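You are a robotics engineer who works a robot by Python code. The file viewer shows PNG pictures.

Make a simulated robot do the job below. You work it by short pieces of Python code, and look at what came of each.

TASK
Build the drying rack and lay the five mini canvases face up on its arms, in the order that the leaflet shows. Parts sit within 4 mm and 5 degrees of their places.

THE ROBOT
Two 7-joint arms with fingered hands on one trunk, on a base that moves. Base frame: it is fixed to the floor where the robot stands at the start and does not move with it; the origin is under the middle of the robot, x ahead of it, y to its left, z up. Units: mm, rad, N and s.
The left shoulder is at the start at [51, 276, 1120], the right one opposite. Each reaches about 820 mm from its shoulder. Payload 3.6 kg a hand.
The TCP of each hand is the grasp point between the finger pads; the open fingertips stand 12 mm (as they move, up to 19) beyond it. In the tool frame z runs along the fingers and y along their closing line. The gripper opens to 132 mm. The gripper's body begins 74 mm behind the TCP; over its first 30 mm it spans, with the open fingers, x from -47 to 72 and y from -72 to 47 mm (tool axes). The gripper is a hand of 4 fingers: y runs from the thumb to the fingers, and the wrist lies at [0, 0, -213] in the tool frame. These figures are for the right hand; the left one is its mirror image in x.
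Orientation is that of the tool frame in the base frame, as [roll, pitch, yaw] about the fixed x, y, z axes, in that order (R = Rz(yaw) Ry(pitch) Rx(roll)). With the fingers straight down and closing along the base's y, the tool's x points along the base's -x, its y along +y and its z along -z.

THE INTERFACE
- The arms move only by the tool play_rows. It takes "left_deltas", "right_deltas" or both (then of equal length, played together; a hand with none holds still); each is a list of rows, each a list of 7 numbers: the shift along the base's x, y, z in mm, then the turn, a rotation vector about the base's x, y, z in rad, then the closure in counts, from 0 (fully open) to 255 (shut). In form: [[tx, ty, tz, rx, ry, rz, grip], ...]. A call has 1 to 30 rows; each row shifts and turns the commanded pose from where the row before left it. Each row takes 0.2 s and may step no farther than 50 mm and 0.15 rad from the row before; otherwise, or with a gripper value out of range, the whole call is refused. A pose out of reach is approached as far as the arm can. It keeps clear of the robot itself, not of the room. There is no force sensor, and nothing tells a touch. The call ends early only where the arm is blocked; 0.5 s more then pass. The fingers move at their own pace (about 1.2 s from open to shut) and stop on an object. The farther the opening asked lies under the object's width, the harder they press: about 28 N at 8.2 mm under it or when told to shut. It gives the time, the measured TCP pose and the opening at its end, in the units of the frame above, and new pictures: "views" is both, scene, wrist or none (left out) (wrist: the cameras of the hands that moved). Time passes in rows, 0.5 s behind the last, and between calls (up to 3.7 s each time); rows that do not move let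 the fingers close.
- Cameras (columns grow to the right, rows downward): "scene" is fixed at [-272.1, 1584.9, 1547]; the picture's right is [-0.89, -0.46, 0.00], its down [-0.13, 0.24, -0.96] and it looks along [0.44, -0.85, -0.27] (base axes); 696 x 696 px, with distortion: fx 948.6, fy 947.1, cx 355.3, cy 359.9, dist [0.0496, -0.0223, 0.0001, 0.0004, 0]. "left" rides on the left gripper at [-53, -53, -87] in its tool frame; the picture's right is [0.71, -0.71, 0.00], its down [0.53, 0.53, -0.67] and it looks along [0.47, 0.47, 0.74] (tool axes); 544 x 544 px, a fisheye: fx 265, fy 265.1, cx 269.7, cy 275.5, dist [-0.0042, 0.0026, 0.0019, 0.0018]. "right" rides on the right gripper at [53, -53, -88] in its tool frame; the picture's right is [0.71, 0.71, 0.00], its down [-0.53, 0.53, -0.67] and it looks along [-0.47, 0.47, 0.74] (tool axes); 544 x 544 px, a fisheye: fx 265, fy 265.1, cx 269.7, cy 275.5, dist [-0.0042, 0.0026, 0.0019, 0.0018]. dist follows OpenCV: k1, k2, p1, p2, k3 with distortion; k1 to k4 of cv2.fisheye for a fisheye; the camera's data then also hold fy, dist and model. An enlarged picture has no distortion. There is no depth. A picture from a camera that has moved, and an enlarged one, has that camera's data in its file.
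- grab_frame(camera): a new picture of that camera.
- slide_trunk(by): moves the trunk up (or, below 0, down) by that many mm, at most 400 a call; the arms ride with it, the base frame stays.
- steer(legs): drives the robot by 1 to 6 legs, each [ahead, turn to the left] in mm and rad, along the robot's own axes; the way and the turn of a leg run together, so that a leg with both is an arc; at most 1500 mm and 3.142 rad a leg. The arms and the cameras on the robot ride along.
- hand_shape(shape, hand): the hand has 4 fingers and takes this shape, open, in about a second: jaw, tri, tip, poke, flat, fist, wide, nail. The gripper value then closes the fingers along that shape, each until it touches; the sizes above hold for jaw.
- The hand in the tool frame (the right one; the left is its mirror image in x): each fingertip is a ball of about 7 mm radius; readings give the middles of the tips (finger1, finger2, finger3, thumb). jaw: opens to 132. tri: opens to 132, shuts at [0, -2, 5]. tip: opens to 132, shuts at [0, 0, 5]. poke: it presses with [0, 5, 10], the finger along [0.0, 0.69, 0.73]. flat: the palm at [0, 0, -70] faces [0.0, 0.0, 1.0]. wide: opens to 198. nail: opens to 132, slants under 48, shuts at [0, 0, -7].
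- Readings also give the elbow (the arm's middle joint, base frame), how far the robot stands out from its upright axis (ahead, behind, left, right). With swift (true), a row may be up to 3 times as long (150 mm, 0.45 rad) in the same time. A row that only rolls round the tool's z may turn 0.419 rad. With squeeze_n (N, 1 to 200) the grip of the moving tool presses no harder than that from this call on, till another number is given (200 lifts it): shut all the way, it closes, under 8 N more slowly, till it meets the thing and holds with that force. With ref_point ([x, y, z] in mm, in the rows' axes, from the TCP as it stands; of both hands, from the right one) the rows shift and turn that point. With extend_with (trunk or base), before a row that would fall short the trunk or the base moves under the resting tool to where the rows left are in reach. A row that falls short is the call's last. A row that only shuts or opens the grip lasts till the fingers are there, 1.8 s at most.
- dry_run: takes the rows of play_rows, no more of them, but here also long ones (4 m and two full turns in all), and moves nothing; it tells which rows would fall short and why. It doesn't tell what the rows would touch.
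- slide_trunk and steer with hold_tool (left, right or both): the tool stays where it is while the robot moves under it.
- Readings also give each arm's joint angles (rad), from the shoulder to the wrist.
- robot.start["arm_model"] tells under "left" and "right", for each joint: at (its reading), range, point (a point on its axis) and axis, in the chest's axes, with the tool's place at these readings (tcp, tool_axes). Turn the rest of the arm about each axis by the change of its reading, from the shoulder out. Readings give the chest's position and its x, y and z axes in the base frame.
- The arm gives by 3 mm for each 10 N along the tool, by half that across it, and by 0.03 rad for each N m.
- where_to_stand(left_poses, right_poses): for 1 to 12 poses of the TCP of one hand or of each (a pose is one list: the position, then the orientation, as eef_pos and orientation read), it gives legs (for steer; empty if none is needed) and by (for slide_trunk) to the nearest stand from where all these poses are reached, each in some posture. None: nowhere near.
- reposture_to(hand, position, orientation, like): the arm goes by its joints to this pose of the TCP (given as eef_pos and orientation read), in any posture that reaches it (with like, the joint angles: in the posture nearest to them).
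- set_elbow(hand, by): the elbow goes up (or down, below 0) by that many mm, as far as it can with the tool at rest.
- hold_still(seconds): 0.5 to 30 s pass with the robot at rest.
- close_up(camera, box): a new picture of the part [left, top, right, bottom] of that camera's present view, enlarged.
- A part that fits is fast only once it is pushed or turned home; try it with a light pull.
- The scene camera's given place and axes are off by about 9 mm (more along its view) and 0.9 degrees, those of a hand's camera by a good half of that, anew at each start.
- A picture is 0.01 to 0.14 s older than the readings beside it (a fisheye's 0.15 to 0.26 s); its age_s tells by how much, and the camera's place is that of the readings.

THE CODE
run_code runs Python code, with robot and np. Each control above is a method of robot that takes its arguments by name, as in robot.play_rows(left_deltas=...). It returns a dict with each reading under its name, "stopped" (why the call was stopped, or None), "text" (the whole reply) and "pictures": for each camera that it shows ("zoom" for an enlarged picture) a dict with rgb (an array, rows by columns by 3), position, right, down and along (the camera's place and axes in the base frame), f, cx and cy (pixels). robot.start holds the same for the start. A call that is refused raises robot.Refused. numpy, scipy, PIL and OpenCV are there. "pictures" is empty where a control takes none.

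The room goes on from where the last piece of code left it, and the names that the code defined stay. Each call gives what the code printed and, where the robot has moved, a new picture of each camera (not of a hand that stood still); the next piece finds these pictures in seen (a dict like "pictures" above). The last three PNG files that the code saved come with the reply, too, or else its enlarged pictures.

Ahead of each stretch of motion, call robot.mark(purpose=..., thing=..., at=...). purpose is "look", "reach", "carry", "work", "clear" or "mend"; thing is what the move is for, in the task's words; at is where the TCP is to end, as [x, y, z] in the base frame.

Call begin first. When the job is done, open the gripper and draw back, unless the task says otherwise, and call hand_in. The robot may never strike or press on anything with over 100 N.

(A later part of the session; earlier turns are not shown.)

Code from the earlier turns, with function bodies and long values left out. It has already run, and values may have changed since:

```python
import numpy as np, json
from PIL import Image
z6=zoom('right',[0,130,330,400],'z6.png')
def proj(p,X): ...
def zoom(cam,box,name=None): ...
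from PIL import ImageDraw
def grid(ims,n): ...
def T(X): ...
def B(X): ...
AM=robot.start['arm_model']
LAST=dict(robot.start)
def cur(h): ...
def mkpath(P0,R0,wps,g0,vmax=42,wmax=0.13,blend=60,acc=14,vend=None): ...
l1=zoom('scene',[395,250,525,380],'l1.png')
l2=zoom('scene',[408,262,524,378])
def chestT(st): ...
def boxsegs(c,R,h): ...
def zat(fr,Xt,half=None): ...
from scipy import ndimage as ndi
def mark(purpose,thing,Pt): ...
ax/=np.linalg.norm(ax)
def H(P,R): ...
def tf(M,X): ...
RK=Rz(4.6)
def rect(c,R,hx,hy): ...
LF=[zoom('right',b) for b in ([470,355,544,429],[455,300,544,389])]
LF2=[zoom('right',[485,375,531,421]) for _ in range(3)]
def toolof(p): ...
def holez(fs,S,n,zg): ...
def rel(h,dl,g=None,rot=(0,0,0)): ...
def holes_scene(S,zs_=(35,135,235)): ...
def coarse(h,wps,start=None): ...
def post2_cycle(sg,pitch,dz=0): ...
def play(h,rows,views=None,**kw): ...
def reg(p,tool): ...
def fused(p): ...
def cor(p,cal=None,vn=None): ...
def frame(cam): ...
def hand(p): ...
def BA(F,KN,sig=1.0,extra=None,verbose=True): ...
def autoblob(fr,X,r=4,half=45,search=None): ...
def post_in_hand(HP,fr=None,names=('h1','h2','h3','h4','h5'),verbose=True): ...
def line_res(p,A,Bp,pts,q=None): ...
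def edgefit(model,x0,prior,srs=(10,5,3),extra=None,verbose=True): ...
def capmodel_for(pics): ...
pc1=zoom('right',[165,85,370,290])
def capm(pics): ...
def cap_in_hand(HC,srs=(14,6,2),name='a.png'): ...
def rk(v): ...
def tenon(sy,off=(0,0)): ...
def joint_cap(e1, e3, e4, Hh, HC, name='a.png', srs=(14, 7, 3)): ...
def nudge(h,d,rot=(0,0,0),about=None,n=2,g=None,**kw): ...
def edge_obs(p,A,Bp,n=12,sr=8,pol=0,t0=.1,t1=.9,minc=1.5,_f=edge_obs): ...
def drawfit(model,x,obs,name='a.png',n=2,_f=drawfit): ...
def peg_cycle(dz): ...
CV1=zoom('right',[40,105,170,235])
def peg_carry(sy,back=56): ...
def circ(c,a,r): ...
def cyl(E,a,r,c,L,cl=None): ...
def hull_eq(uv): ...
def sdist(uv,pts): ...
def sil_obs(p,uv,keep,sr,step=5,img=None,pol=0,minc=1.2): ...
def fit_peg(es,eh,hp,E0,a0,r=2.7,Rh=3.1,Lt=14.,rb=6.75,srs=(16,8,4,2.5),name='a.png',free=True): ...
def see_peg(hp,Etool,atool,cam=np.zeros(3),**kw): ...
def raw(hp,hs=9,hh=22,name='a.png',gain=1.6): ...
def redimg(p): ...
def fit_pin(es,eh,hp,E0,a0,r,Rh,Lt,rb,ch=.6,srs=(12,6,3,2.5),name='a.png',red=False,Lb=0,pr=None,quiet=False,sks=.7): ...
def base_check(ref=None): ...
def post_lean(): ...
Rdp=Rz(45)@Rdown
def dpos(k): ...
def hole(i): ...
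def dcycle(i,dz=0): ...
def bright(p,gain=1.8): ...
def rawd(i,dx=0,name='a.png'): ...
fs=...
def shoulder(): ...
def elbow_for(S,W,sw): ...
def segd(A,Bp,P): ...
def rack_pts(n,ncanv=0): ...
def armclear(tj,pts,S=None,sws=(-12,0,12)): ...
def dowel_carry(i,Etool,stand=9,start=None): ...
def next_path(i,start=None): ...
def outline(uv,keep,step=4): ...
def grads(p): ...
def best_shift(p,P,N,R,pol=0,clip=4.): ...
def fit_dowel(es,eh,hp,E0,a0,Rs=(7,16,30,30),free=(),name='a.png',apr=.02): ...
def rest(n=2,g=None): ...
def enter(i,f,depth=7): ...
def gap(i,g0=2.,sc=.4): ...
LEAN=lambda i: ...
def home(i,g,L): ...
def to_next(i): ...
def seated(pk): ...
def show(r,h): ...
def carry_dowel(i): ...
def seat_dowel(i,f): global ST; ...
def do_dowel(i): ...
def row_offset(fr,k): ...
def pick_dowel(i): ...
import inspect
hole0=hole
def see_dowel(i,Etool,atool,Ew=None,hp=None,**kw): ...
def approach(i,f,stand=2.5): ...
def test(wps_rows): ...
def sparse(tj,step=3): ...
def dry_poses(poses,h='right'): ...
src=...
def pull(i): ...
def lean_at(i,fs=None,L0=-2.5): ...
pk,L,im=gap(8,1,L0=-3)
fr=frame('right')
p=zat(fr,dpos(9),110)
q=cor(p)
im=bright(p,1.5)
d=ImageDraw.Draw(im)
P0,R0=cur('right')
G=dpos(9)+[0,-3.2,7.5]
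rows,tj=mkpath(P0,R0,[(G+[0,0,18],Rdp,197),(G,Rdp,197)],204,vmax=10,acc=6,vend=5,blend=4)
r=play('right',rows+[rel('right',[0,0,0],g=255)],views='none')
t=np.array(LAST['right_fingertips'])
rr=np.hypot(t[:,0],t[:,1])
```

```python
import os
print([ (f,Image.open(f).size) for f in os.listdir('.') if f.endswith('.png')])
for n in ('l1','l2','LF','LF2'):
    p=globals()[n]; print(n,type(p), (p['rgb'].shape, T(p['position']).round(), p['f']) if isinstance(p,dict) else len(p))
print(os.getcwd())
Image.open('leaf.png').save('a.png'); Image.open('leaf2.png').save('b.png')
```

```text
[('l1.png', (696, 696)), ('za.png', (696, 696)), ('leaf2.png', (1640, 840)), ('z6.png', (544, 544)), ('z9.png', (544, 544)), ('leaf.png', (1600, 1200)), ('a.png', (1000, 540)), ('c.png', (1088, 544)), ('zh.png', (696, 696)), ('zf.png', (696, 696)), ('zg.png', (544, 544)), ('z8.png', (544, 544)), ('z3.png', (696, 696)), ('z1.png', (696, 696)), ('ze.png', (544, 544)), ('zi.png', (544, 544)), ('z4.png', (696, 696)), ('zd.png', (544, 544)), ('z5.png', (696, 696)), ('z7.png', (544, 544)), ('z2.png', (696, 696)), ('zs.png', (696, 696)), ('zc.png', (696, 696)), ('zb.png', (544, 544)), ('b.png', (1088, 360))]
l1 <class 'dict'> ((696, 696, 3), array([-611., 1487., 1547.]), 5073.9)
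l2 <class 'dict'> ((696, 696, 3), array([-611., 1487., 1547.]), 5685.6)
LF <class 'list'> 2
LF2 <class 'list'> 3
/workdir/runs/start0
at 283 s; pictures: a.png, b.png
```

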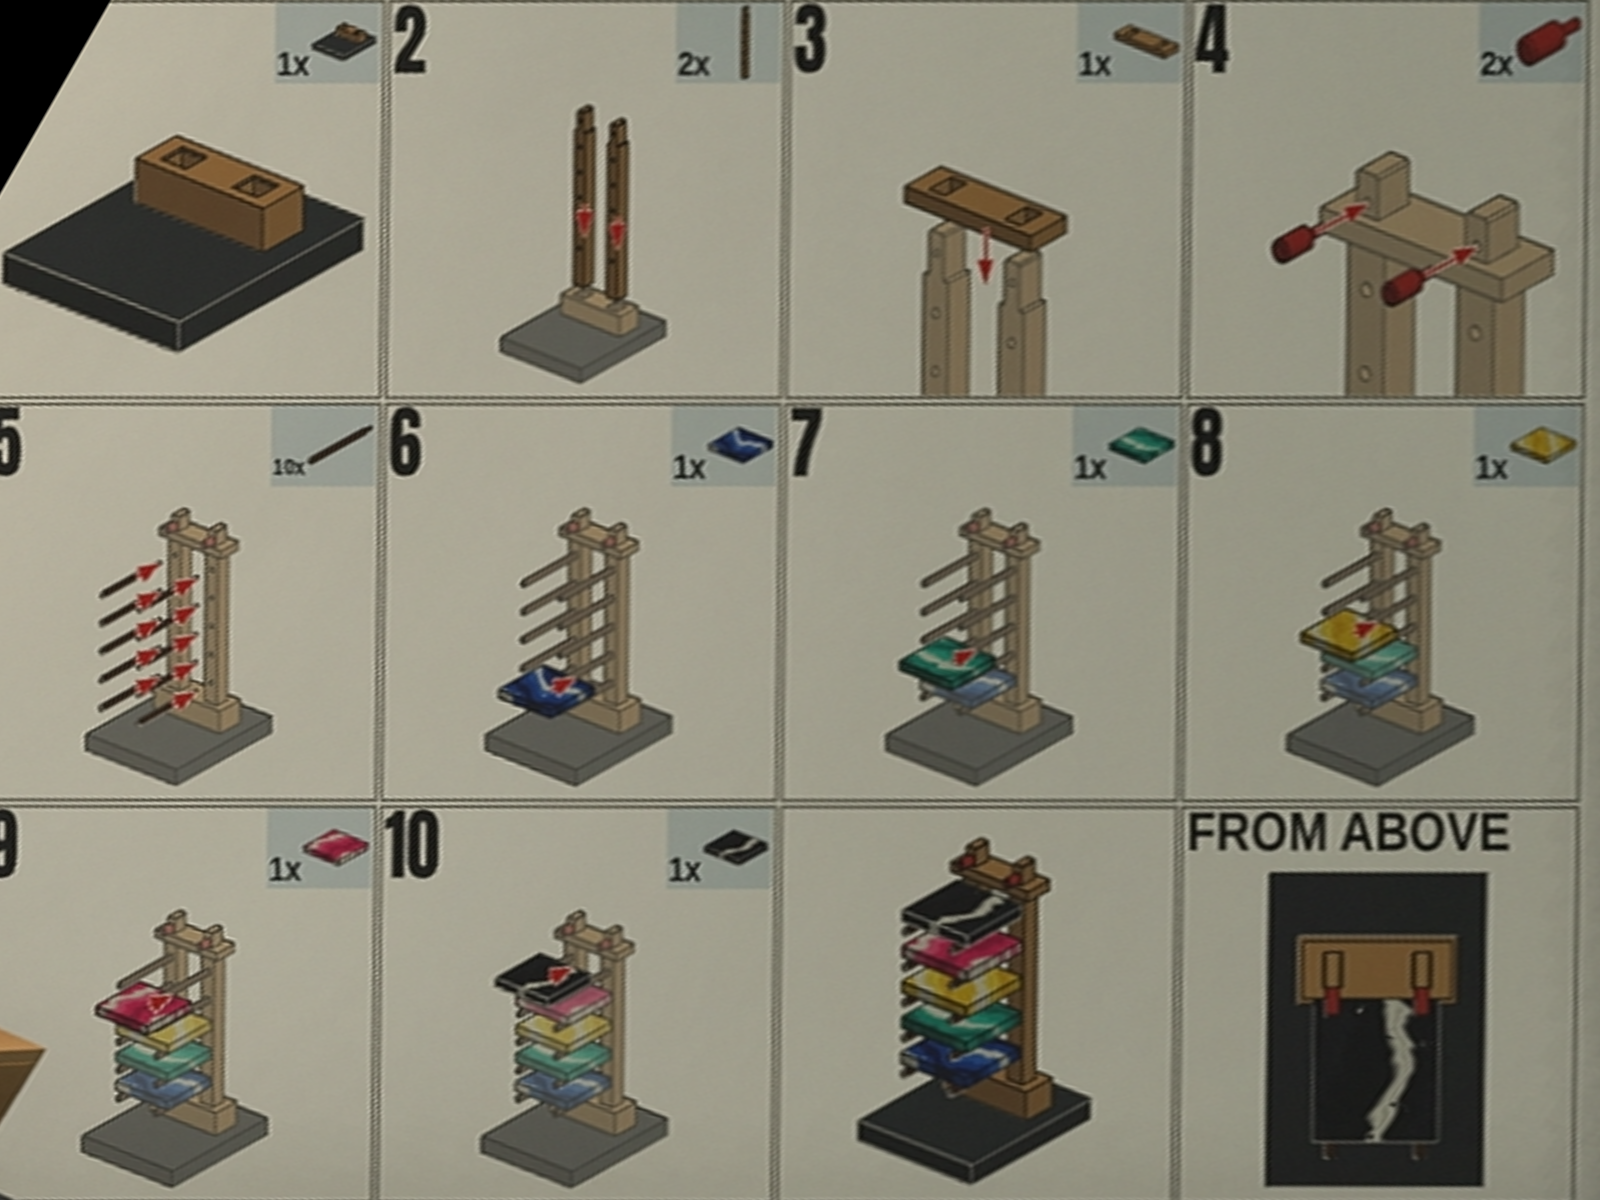

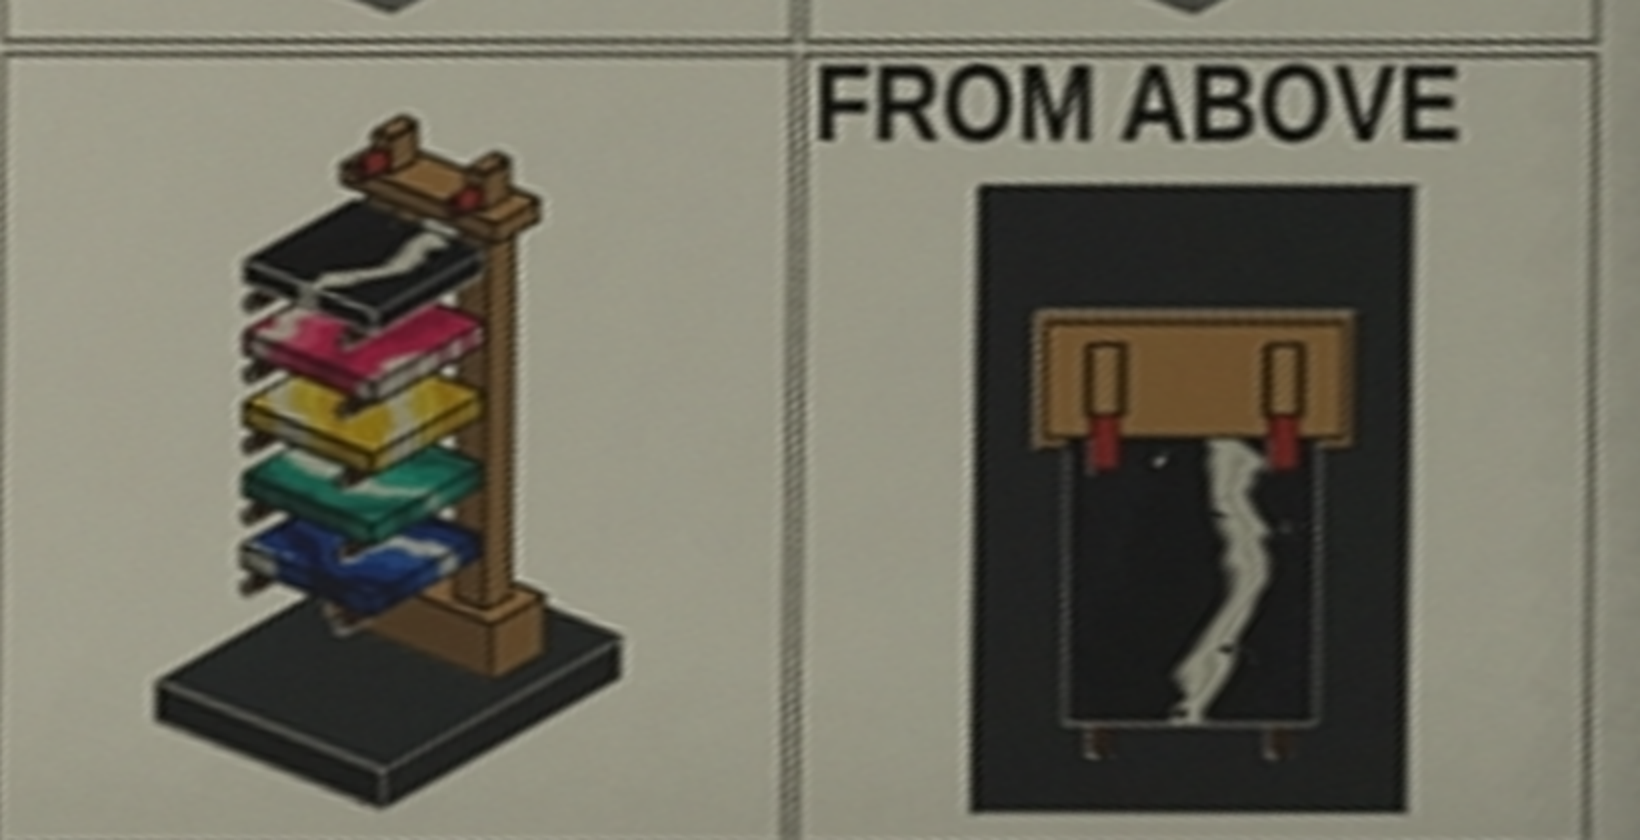

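```python
print([(p['rgb'].shape,round(p['f'])) for p in LF+LF2])
grid([bright(p,1.5) for p in LF2],3).save('a.png')
```

```text
[((544, 544, 3), 310), ((544, 544, 3), 529), ((544, 544, 3), 336), ((544, 544, 3), 336), ((544, 544, 3), 336)]
at 283 s; pictures: a.png
```

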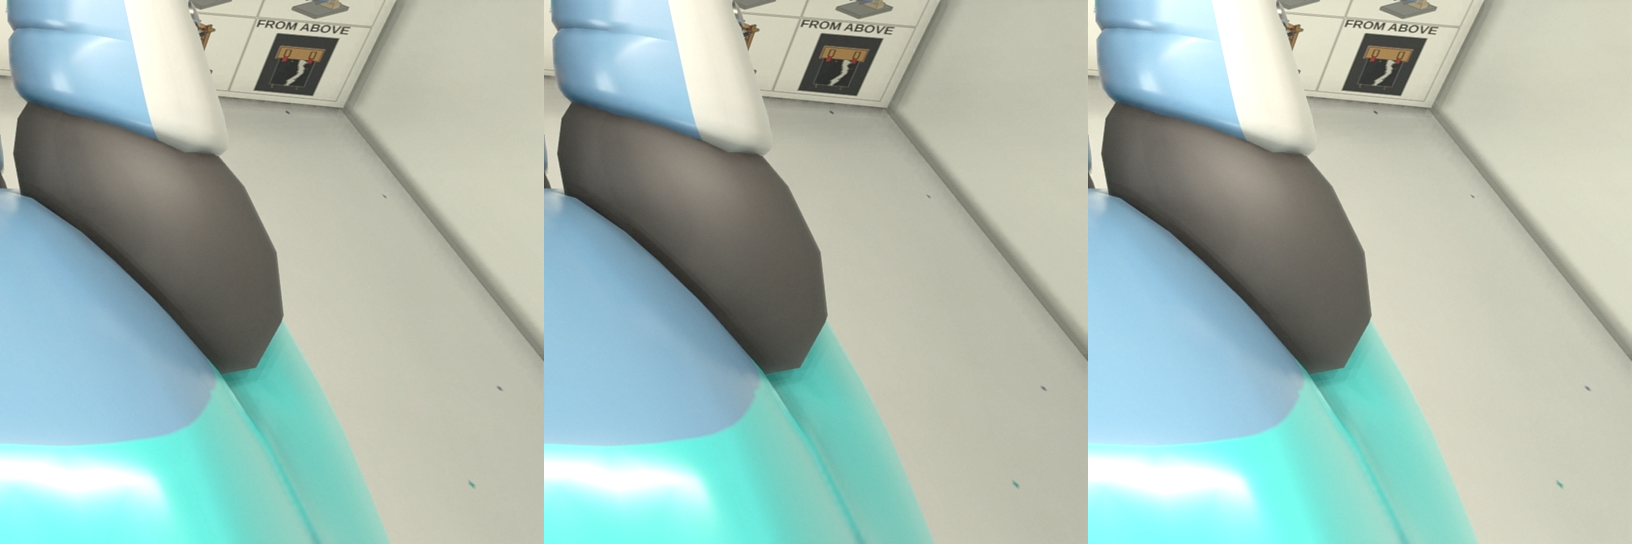

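```python
ps=[zoom('scene',[445,280,561,396]) for _ in range(6)]
avg=np.mean([p['rgb'].astype(float) for p in ps],0)
LZ=dict(ps[0]); LZ['avg']=avg
im=Image.fromarray(np.clip(avg*1.4,0,255).astype(np.uint8)); 
grid([im,bright(l1,1.4)],2).save('a.png'); bright(l2,1.4).save('b.png')
```

```text
at 283 s; pictures: a.png, b.png
```

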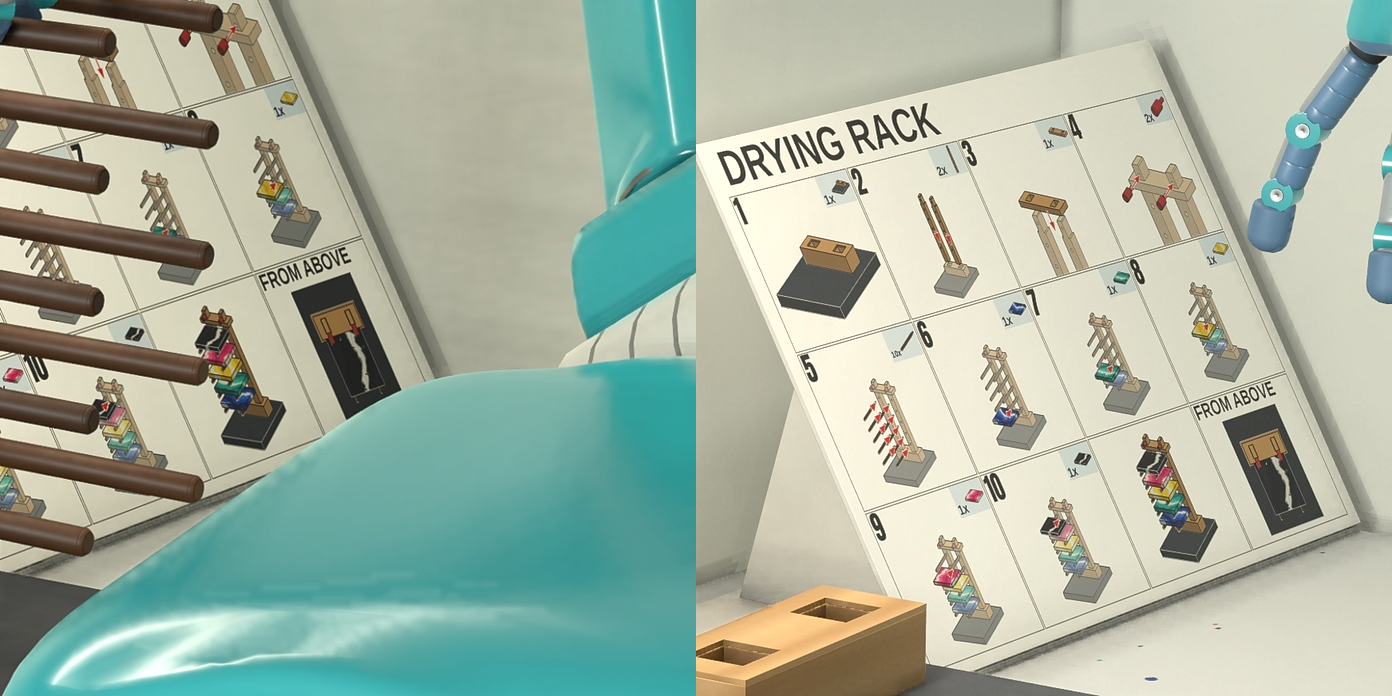

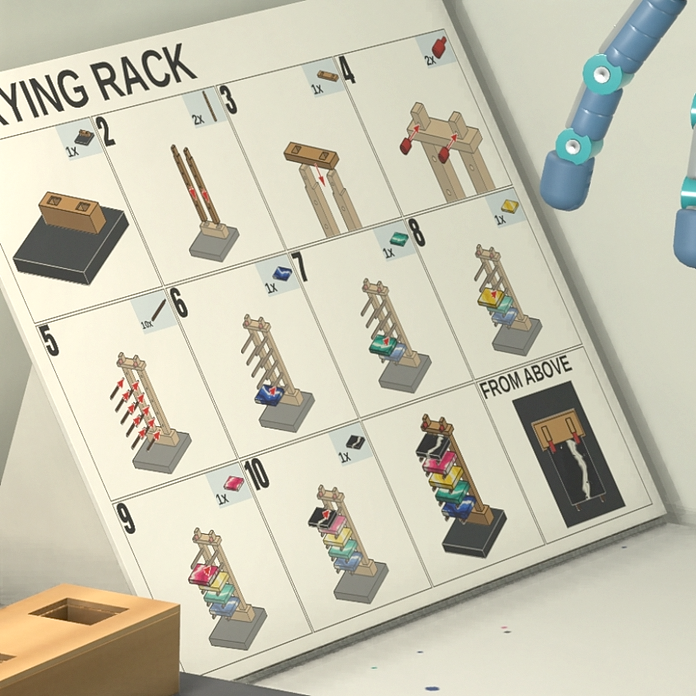

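```python
import cv2
def refine_quad(g,C):
    C=np.array(C,float)
    for it in range(3):
        Ls=[]
        for k in range(4):
            a,b=C[k],C[(k+1)%4]; d=(b-a)/np.linalg.norm(b-a); n=np.array([-d[1],d[0]]); pts=[]
            for t in np.linspace(.1,.9,40):
                s=np.arange(-4,4.01,.1); c=a+(b-a)*t; v=ndi.map_coordinates(g,[c[1]+s*n[1],c[0]+s*n[0]],order=3)
                lo,hi=v[-10:].mean(),v[:10].mean(); m=(lo+hi)/2; j=np.argmin(np.abs(v-m)+np.abs(s)*1.0); pts.append(c+n*s[j])
            pts=np.array(pts); m=pts.mean(0); u=np.linalg.svd(pts-m)[2][1]; Ls.append(np.r_[u,-u@m])
        C=np.array([(lambda x:x[:2]/x[2])(np.cross(Ls[k-1],Ls[k])) for k in range(4)])
    return C
outs=[]
for p,C in ((l2,[(512,401),(569,380),(625,505),(566,529)]),(l1,[(526,422),(576,404),(626,515),(574,536)])):
    g=p['rgb'].astype(float).mean(2); C=refine_quad(g,C); print(C.round(1).tolist())
    M=cv2.getPerspectiveTransform(np.float32([(40,40),(700,40),(700,865),(40,865)]),np.float32(C))
    outs.append(cv2.warpPerspective(p['rgb'].astype(np.float32),M,(740,905),flags=cv2.INTER_CUBIC|cv2.WARP_INVERSE_MAP))
TV=np.mean(outs,0)
Image.fromarray(np.clip(255*(np.clip(TV,0,255)/200)**.7,0,255).astype(np.uint8)).save('a.png')
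def prof(x0,x1,y0,y1):
    v=TV[y0:y1,x0:x1].mean((1,2)); return v
import matplotlib; matplotlib.use('Agg'); import matplotlib.pyplot as plt
fig,ax=plt.subplots(4,1,figsize=(14,10))
for a,(x0,x1) in zip(ax,((270,320),(228,242),(495,515),(140,152))):
    a.plot(np.arange(20,890),prof(x0,x1,20,890)); a.grid(); a.set_xticks(np.arange(20,900,20)); a.tick_params(labelsize=7)
plt.tight_layout(); plt.savefig('b.png'); plt.close()
fs=frame('scene'); p=zat(fs,rk([0,40,0]),70); q=cor(p); im=bright(p,2.2); d=ImageDraw.Draw(im)
for A,Bp in rect(rk([-52.5,0,0]),RK,137.5,110): d.line([tuple(v) for v in proj(q,B(np.array([A,Bp])))],fill=(0,255,255))
im.save('c.png')
```

```text
[[511.1, 400.0], [570.3, 379.9], [625.4, 505.7], [566.9, 527.7]]
[[525.5, 421.3], [578.3, 403.3], [627.4, 515.5], [575.3, 535.2]]
Traceback (most recent call last):
  File "code118", line 23, in <module>
    import matplotlib; matplotlib.use('Agg'); import matplotlib.pyplot as plt
    ^^^^^^^^^^^^^^^^^
ModuleNotFoundError: No module named 'matplotlib'
at 283 s; pictures: a.png
```

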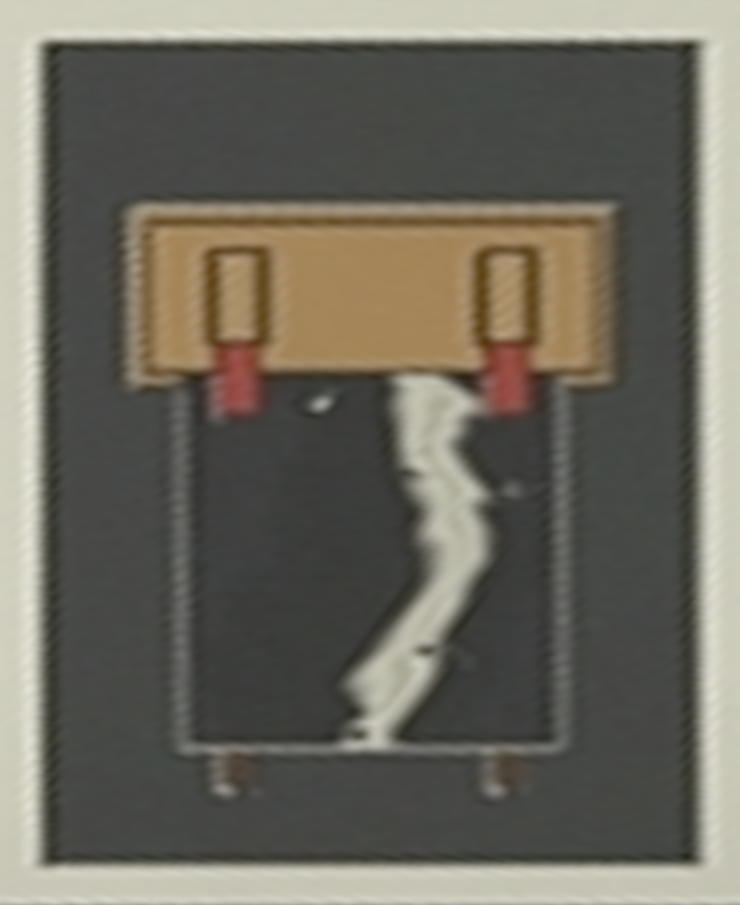

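```python
fs=frame('scene'); P,R=cur('right'); p=zat(fs,P+[0,0,85],48); q=cor(p); im=bright(p,1.6).resize((1044,1044),Image.BICUBIC); d=ImageDraw.Draw(im)
Hh=H(P,R)
def tl(v): return tuple((proj(q,B(tf(Hh,np.array(v,float))))[0]+.5)*1.5-.5)
for z in range(0,-221,-20):
    d.line([tl([-70,0,z]),tl([70,0,z])],fill=(255,255,0)); d.text(tl([72,0,z]),str(z),fill=(255,0,0))
for x in range(-60,61,20): d.line([tl([x,0,10]),tl([x,0,-220])],fill=(255,255,0))
im.save('a.png'); bright(p,1.6).resize((1044,1044),Image.BICUBIC).save('b.png')
v=T(q['position'])-P; print(R.T@v/np.linalg.norm(v)); print(LAST['right_fingertips'])
```

```text
[-0.25  0.95 -0.2 ]
[[10.7, 0.2, 4.3], [-0.3, 13.8, 4.0], [-14.1, -0.1, 3.7], [0.0, -9.6, 3.3]]
at 283 s; pictures: a.png, b.png
```

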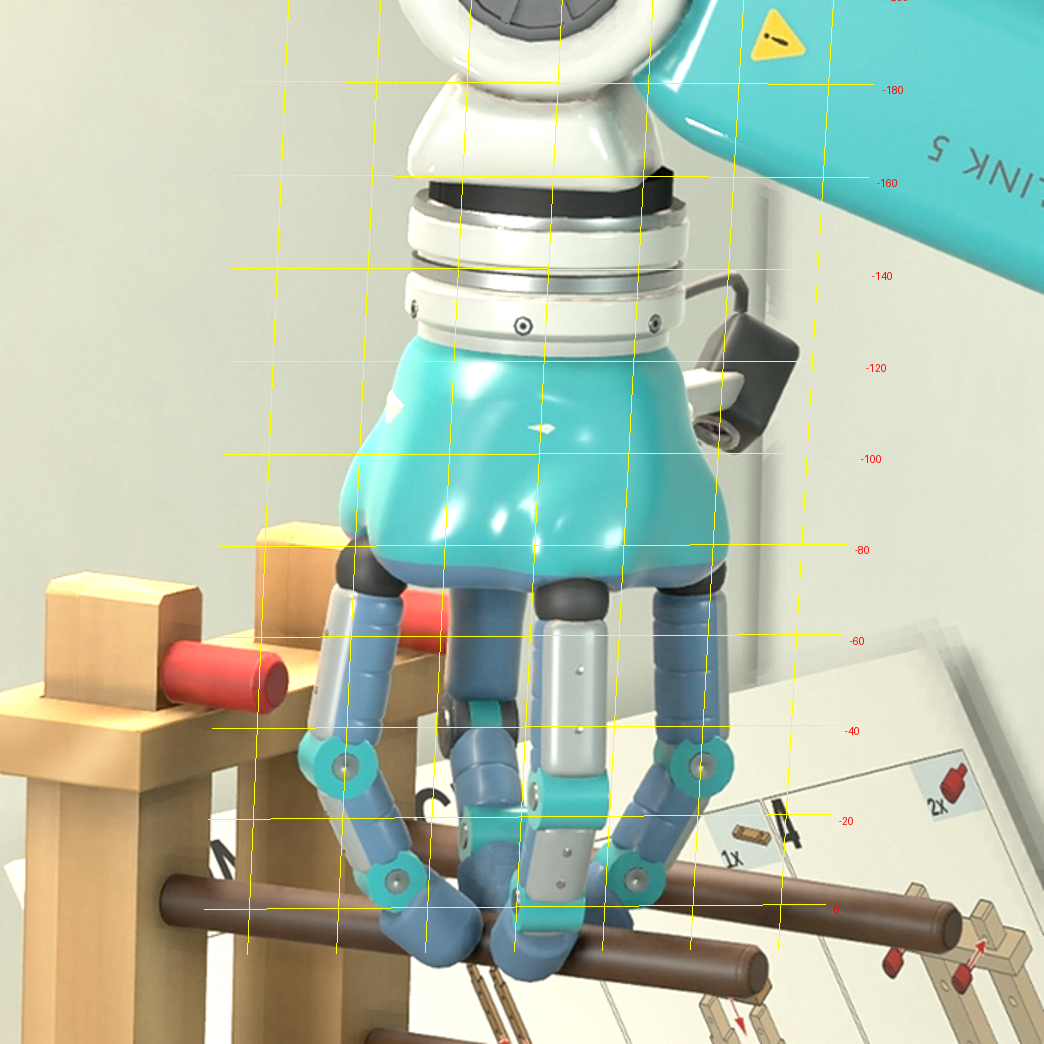

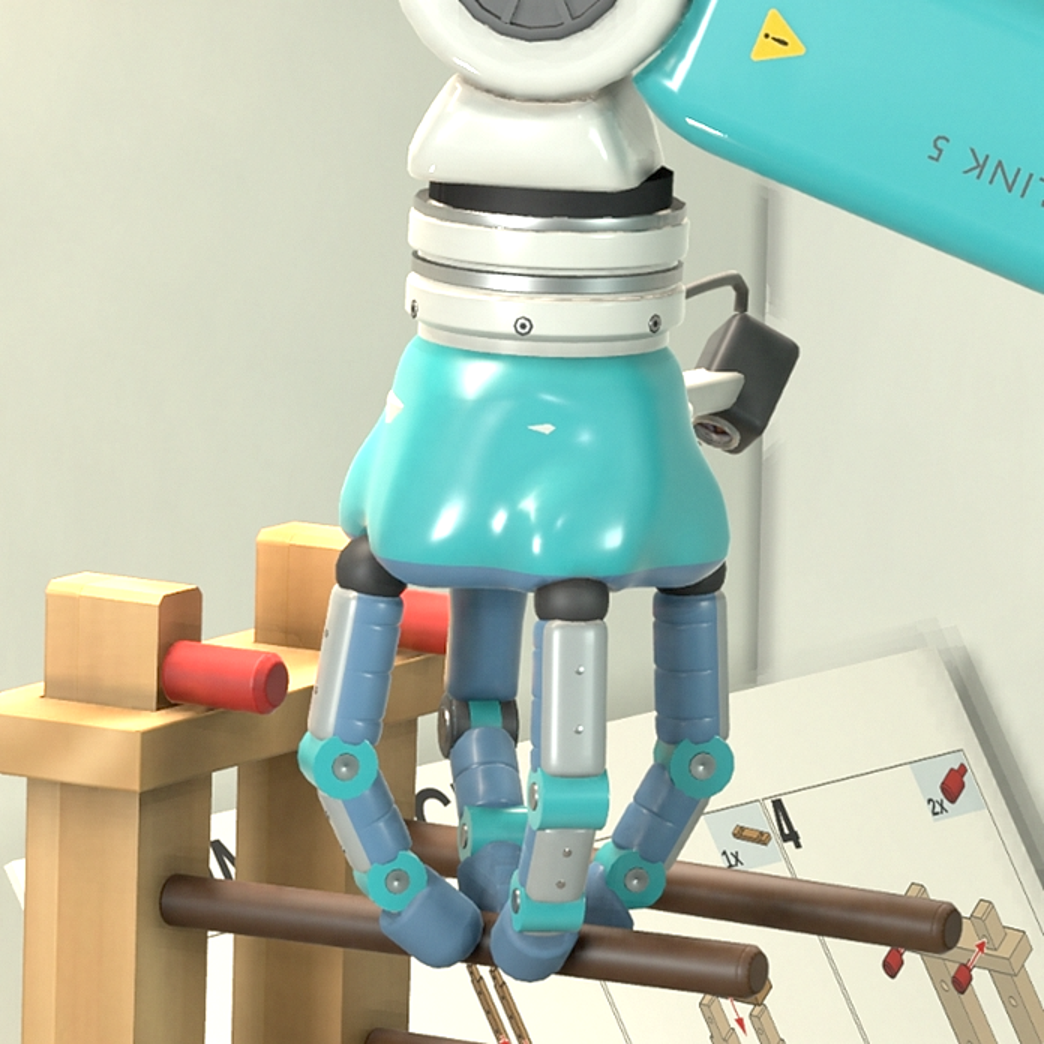

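```python
def finger_pts(rt):
    """points and radii of the four fingers in canvas-like tool axes (lateral, normal, along) for tip radius rt"""
    k=rt-12.4; chain=[(rt,4,8.5),(27+.9*k,-7-.1*k,8.5),(40+.5*k,-32,9),(36,-73,9)]; o=[]
    for (r0,z0,a0),(r1,z1,a1) in zip(chain[:-1],chain[1:]):
        for t in np.linspace(0,1,7): o.append((r0+(r1-r0)*t,z0+(z1-z0)*t,a0+(a1-a0)*t))
    o=np.array(o); P=[];Rr=[]
    for a in(1,-1):
        for b in(1,-1): P.append(np.c_[a*o[:,0]*.7071,b*o[:,0]*.7071,o[:,1]]); Rr.append(o[:,2])
    return np.concatenate(P),np.concatenate(Rr)
def clear_place(th,s,dep,back=0,rt=17,dz=0,upper=True,lower=True):
    P,Rr=finger_pts(rt); t=np.radians(th); al=np.array([np.cos(t),np.sin(t),0]); la=np.array([-np.sin(t),np.cos(t),0])
    c=np.array([-150-back+dep+11.5*abs(np.sin(t)),s,dz])-4*al
    W=c+P[:,[0]]*la+P[:,[1]]*[0,0,1]+P[:,[2]]*al; best=1e9
    for n in ([37] if upper else [])+[-13,-63]:
        for y in(45,-45):
            dr=np.maximum(np.hypot(W[:,1]-y,W[:,2]-n)-6,0); dx=np.maximum(-165-W[:,0],0); best=min(best,(np.hypot(dr,dx)-Rr).min())
    if lower: best=min(best,(np.linalg.norm(np.c_[np.maximum(-150-W[:,0],0),np.maximum(np.abs(W[:,1])-63.5,0),np.maximum(W[:,2]+43,0)],axis=1)-Rr).min())
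    return best
for up in(True,False):
  for dep in (7,10):
    for th in (0,10,20,30,40,50,60):
        ss=np.arange(-10,26); cl=[min(clear_place(th,s,dep,rt=22,upper=up),clear_place(th,s,dep,rt=16,dz=3,upper=up)) for s in ss]; j=int(np.argmax(cl))
        bk=[b for b in range(0,70) if min(clear_place(th,0,dep,b,rt=22,upper=up),clear_place(th,0,dep,b,rt=16,dz=3,upper=up))>6]
        print('upper',up,'dep',dep,'th',th,'best s',ss[j],'clear',round(cl[j],1),' set-back for 6 mm at s=0:',bk[0] if bk else None)
print(shoulder(), LAST['robot x, y, heading'], LAST['stands out'])
for j in robot.start['arm_model']['right']['joints'] if 'joints' in robot.start['arm_model']['right'] else []: print(j)
```

```text
upper True dep 7 th 0 best s 0 clear 3.9  set-back for 6 mm at s=0: 7
upper True dep 7 th 10 best s 7 clear 2.2  set-back for 6 mm at s=0: 19
upper True dep 7 th 20 best s 13 clear 1.6  set-back for 6 mm at s=0: 28
upper True dep 7 th 30 best s 18 clear -0.7  set-back for 6 mm at s=0: 36
upper True dep 7 th 40 best s 23 clear -4.7  set-back for 6 mm at s=0: 44
upper True dep 7 th 50 best s -10 clear -6.8  set-back for 6 mm at s=0: 51
upper True dep 7 th 60 best s -10 clear -7.2  set-back for 6 mm at s=0: 58
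upper True dep 10 th 0 best s 0 clear 2.8  set-back for 6 mm at s=0: 10
upper True dep 10 th 10 best s 8 clear 1.1  set-back for 6 mm at s=0: 22
upper True dep 10 th 20 best s 13 clear 0.9  set-back for 6 mm at s=0: 31
upper True dep 10 th 30 best s 18 clear -1.0  set-back for 6 mm at s=0: 39
upper True dep 10 th 40 best s 24 clear -5.1  set-back for 6 mm at s=0: 47
upper True dep 10 th 50 best s -10 clear -6.8  set-back for 6 mm at s=0: 54
upper True dep 10 th 60 best s -10 clear -7.2  set-back for 6 mm at s=0: 61
upper False dep 7 th 0 best s 0 clear 7.0  set-back for 6 mm at s=0: 0
upper False dep 7 th 10 best s 5 clear 6.0  set-back for 6 mm at s=0: 15
upper False dep 7 th 20 best s 10 clear 4.2  set-back for 6 mm at s=0: 25
upper False dep 7 th 30 best s 15 clear 1.3  set-back for 6 mm at s=0: 34
upper False dep 7 th 40 best s 2 clear -1.9  set-back for 6 mm at s=0: 41
upper False dep 7 th 50 best s 3 clear -1.7  set-back for 6 mm at s=0: 48
upper False dep 7 th 60 best s 2 clear -1.6  set-back for 6 mm at s=0: 55
upper False dep 10 th 0 best s 0 clear 6.6  set-back for 6 mm at s=0: 0
upper False dep 10 th 10 best s 6 clear 5.6  set-back for 6 mm at s=0: 18
upper False dep 10 th 20 best s 11 clear 3.9  set-back for 6 mm at s=0: 28
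upper False dep 10 th 30 best s 16 clear 0.6  set-back for 6 mm at s=0: 37
upper False dep 10 th 40 best s 2 clear -1.9  set-back for 6 mm at s=0: 44
upper False dep 10 th 50 best s 3 clear -1.7  set-back for 6 mm at s=0: 51
upper False dep 10 th 60 best s 2 clear -1.6  set-back for 6 mm at s=0: 58
[ 287.11 -219.04 1041.74] [174.4, 1.0, 0.001] [467.0, 259.0, 620.0, 588.0]
at 283 s; pictures: none, as the robot has not moved
```

```python
m=AM['right']
for k in m: print(k,np.round(m[k],2).tolist())
print(LAST['right_joint angles'],LAST['right_elbow'],LAST['chest position'],LAST['chest axes'])
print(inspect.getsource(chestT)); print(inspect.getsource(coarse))
```

```text
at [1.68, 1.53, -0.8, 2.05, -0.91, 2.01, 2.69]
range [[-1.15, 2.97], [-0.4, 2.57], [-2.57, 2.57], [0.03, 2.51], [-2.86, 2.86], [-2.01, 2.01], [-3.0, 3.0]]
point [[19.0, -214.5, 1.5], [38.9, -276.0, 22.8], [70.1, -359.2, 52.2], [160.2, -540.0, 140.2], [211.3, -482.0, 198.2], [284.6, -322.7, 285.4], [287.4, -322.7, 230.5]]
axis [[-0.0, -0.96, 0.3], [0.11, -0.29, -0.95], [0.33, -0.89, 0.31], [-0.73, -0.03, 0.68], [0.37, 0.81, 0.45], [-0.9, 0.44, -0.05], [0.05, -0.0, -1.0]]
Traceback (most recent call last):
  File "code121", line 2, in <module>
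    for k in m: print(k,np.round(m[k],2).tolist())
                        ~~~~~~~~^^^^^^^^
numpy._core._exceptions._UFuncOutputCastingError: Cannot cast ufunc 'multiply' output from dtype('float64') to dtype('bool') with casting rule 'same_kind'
at 283 s; pictures: none, as the robot has not moved
```

```python
print({k:m[k] for k in m if k not in('at','range','point','axis')})
print(LAST['right_joint angles'],LAST['right_elbow'],LAST['chest position'],LAST['chest axes'])
fs=frame('scene')
CY=dict(green=172,black=88,pink=2,blue=-82,yellow=-167)
pa=zat(fs,np.array([927,130,895.]),58); pb=zat(fs,np.array([927,-100,895.]),58)
ims=[]
for p in(pa,pb):
    q=cor(p); im=bright(p,1.5); d=ImageDraw.Draw(im)
    for k,y in CY.items():
        for A,Bp in boxsegs([927,y,892.7],np.eye(3),np.array([63.5,7,63.5])): d.line([tuple(v) for v in proj(q,B(np.array([A,Bp])))],fill=(255,0,0))
    ims.append(im)
grid(ims,2).save('a.png'); grid([bright(pa,1.5),bright(pb,1.5)],2).save('b.png')
```

```text
{'slides': [False, False, False, False, False, False, False], 'tcp': [295.4, -322.8, 72.8], 'tool_axes': [[-0.9987, -0.0001, -0.0507], [-0.0001, 1.0, -0.0008], [0.0507, -0.0008, -0.9987]]}
[2.567, 1.532, -2.056, 1.346, -1.072, 1.911, 1.161] [320.7, -515.9, 1229.9] [191.5, -0.4, 1022.8] [[0.9953, 0.0, -0.0965], [0.0, 1.0, 0.0], [0.0965, 0.0, 0.9953]]
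at 283 s; pictures: a.png, b.png
```

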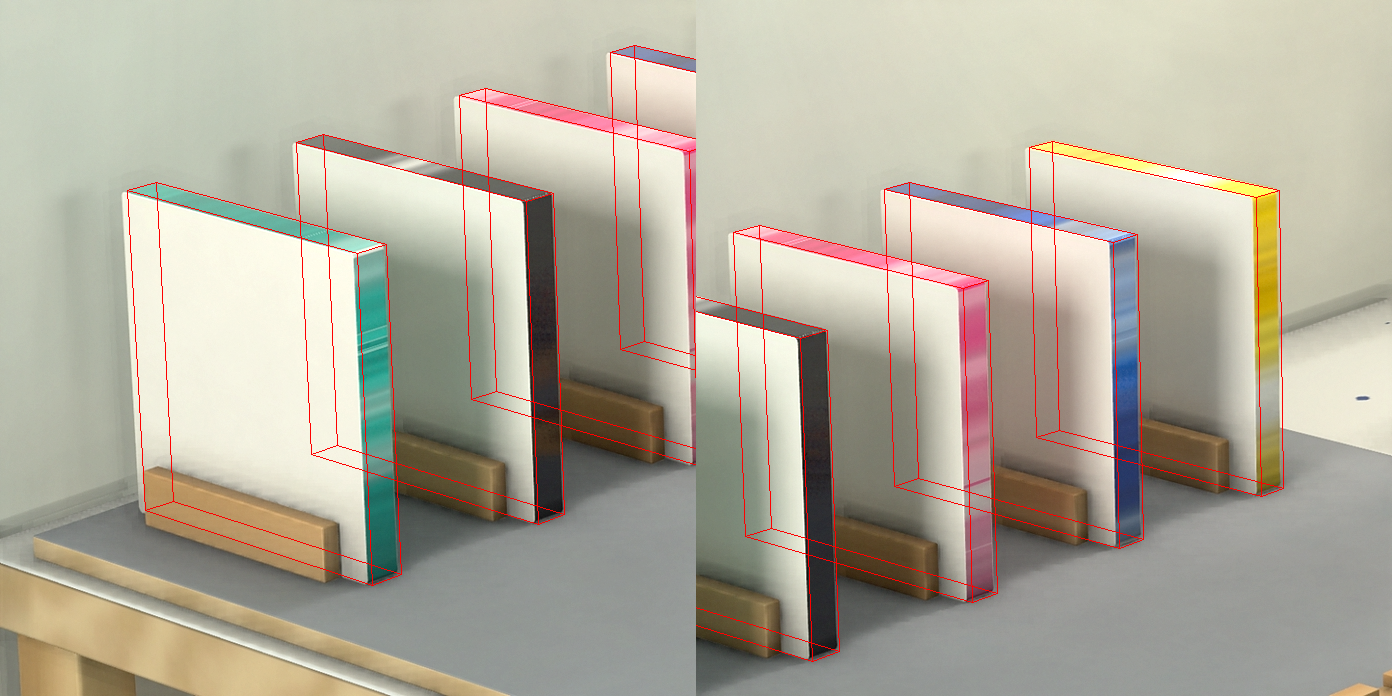

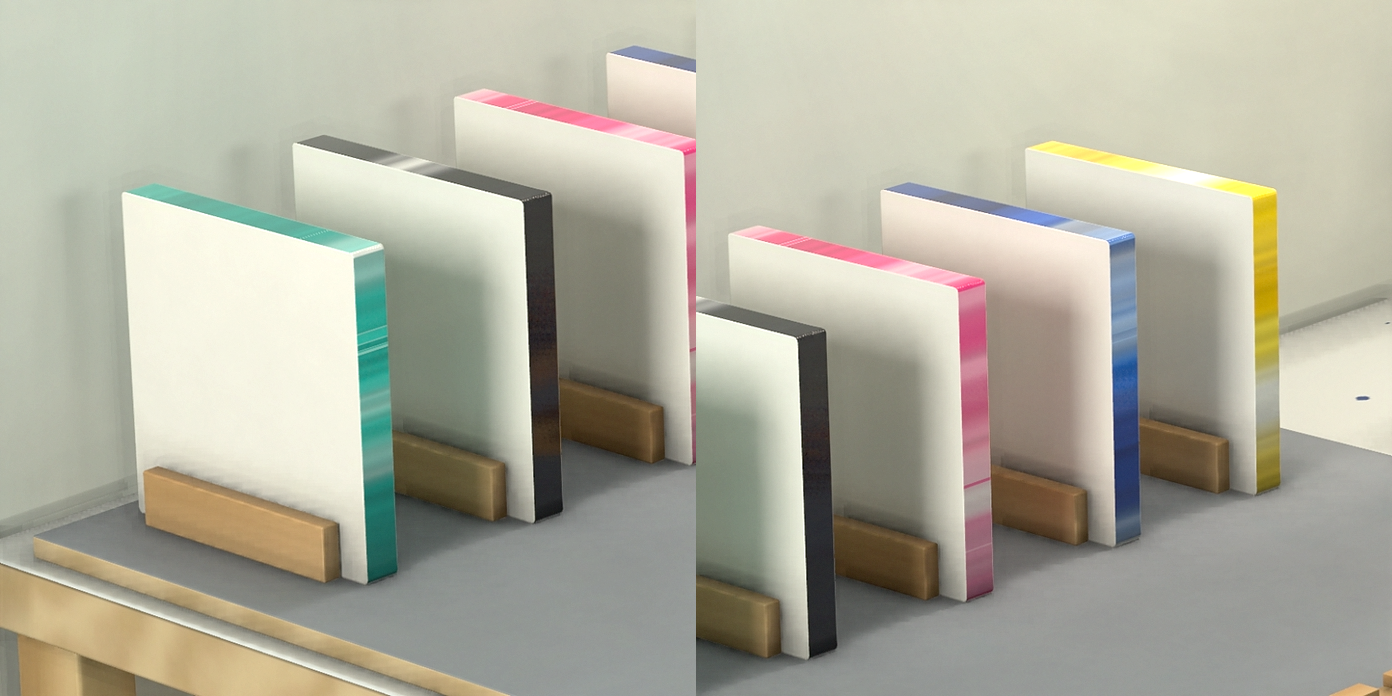

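```python
L=Image.open('leaf.png')
crops=[(700,415,790,475),(1100,415,1190,475),(1500,415,1590,475),(295,818,385,878),(695,818,785,878)]
crops2=[(485,655,605,735),(890,625,1010,705),(1290,595,1410,675),(85,968,205,1048),(485,940,605,1020)]
G=Image.new('RGB',(1750,466))
for k,(a,b) in enumerate(zip(crops,crops2)):
    for j,c in enumerate((a,b)):
        im=np.array(L.crop(c).resize((350,233),Image.BICUBIC)).astype(float); G.paste(Image.fromarray(np.clip(255*(im/190)**.75,0,255).astype(np.uint8)),(350*k,233*j))
G.save('a.png')
pics=[(k,v) for k,v in globals().items() if isinstance(v,dict) and 'rgb' in v and v.get('cam') in('right','left')]
print([(k,T(v['position']).round().tolist(),round(v['f'])) for k,v in pics])
fr=frame('right'); p=zat(fr,np.array([927,-100,893.]),45); bright(p,1.5).save('b.png')
```

```text
[('z6', [333.0, -312.0, 1242.0], 182), ('z7', [333.0, -312.0, 1242.0], 1012), ('z8', [333.0, -312.0, 1242.0], 880), ('z9', [471.0, 58.0, 1128.0], 258), ('zb', [333.0, -312.0, 1242.0], 266), ('zd', [333.0, -312.0, 1242.0], 258), ('ze', [471.0, 58.0, 1128.0], 516), ('zg', [333.0, -313.0, 1241.0], 545), ('zi', [333.0, -313.0, 1241.0], 865), ('fr', [589.0, 119.0, 969.0], 265), ('pc', [756.0, -166.0, 941.0], 1145), ('e2', [591.0, -158.0, 942.0], 1052), ('e3', [849.0, -445.0, 1294.0], 1013), ('pc1', [691.0, -133.0, 1027.0], 539), ('pg1', [691.0, -133.0, 1027.0], 886), ('pd1', [691.0, -133.0, 1027.0], 269), ('e4', [849.0, -445.0, 1294.0], 1247), ('CV1', [850.0, -445.0, 1247.0], 502), ('g1', [683.0, -126.0, 1032.0], 1570), ('g2', [625.0, -125.0, 1004.0], 1476), ('h1_', [586.0, -159.0, 969.0], 497), ('h2_', [586.0, -159.0, 969.0], 496)]
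at 283 s; pictures: a.png, b.png
```

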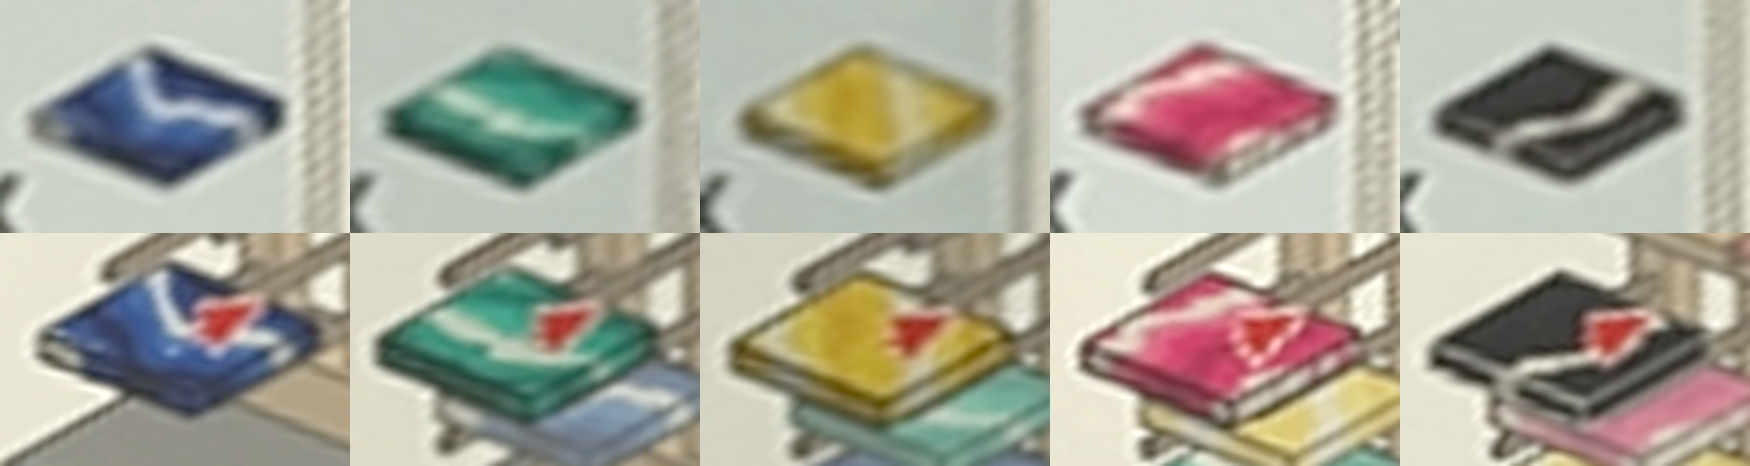

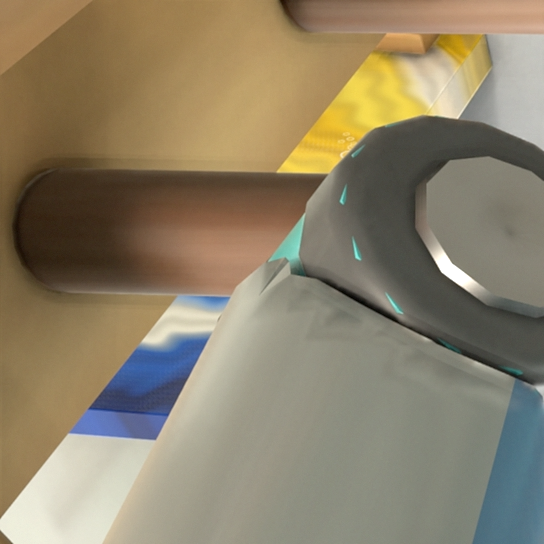

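```python
def face_rect(p,y,N=254):
    q=cor(p); a=np.linspace(63.5,-63.5,N); 
    # picture as it would lie in the rack seen from above: rear (now bottom) at the top, left (now +x') at the left
    X,Z=np.meshgrid(927+a,892.7-a); W=np.c_[X.ravel(),np.full(N*N,y-7.),Z.ravel()]; uv=proj(q,B(W)).astype(np.float32)
    return cv2.remap(p['rgb'],uv[:,0].reshape(N,N),uv[:,1].reshape(N,N),cv2.INTER_CUBIC)
order=['blue','green','yellow','pink','black']
G=Image.new('RGB',(254*5+40,264*4))
La=np.array(L)
for k,(c,nm) in enumerate(zip(crops,order)):
    off=[0,6,6+3,5+1,4][k]*0
    Cs=np.float32([[(152,45),(287,110),(168,172),(30,110)],[(157,45),(292,108),(172,172),(35,108)],[(162,45),(298,108),(178,172),(40,108)],[(152,42),(288,104),(168,168),(30,104)],[(152,45),(287,108),(168,170),(32,108)]][k])
    Cs=Cs*[90/350,60/233]+c[:2]
    M=cv2.getPerspectiveTransform(np.float32([(0,0),(254,0),(254,254),(0,254)]),np.float32(Cs))
    im=cv2.warpPerspective(La,M,(254,254),flags=cv2.INTER_CUBIC|cv2.WARP_INVERSE_MAP); G.paste(Image.fromarray(np.clip(255*(im/190.)**.75,0,255).astype(np.uint8)),(264*k,0))
    for j,p in enumerate((CV1,pc1,z6)):
        G.paste(Image.fromarray(np.clip(face_rect(p,CY[nm])*1.5,0,255).astype(np.uint8)),(264*k,264*(j+1)))
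G.save('a.png'); bright(CV1,1.5).save('b.png')
```

```text
at 283 s; pictures: a.png, b.png
```

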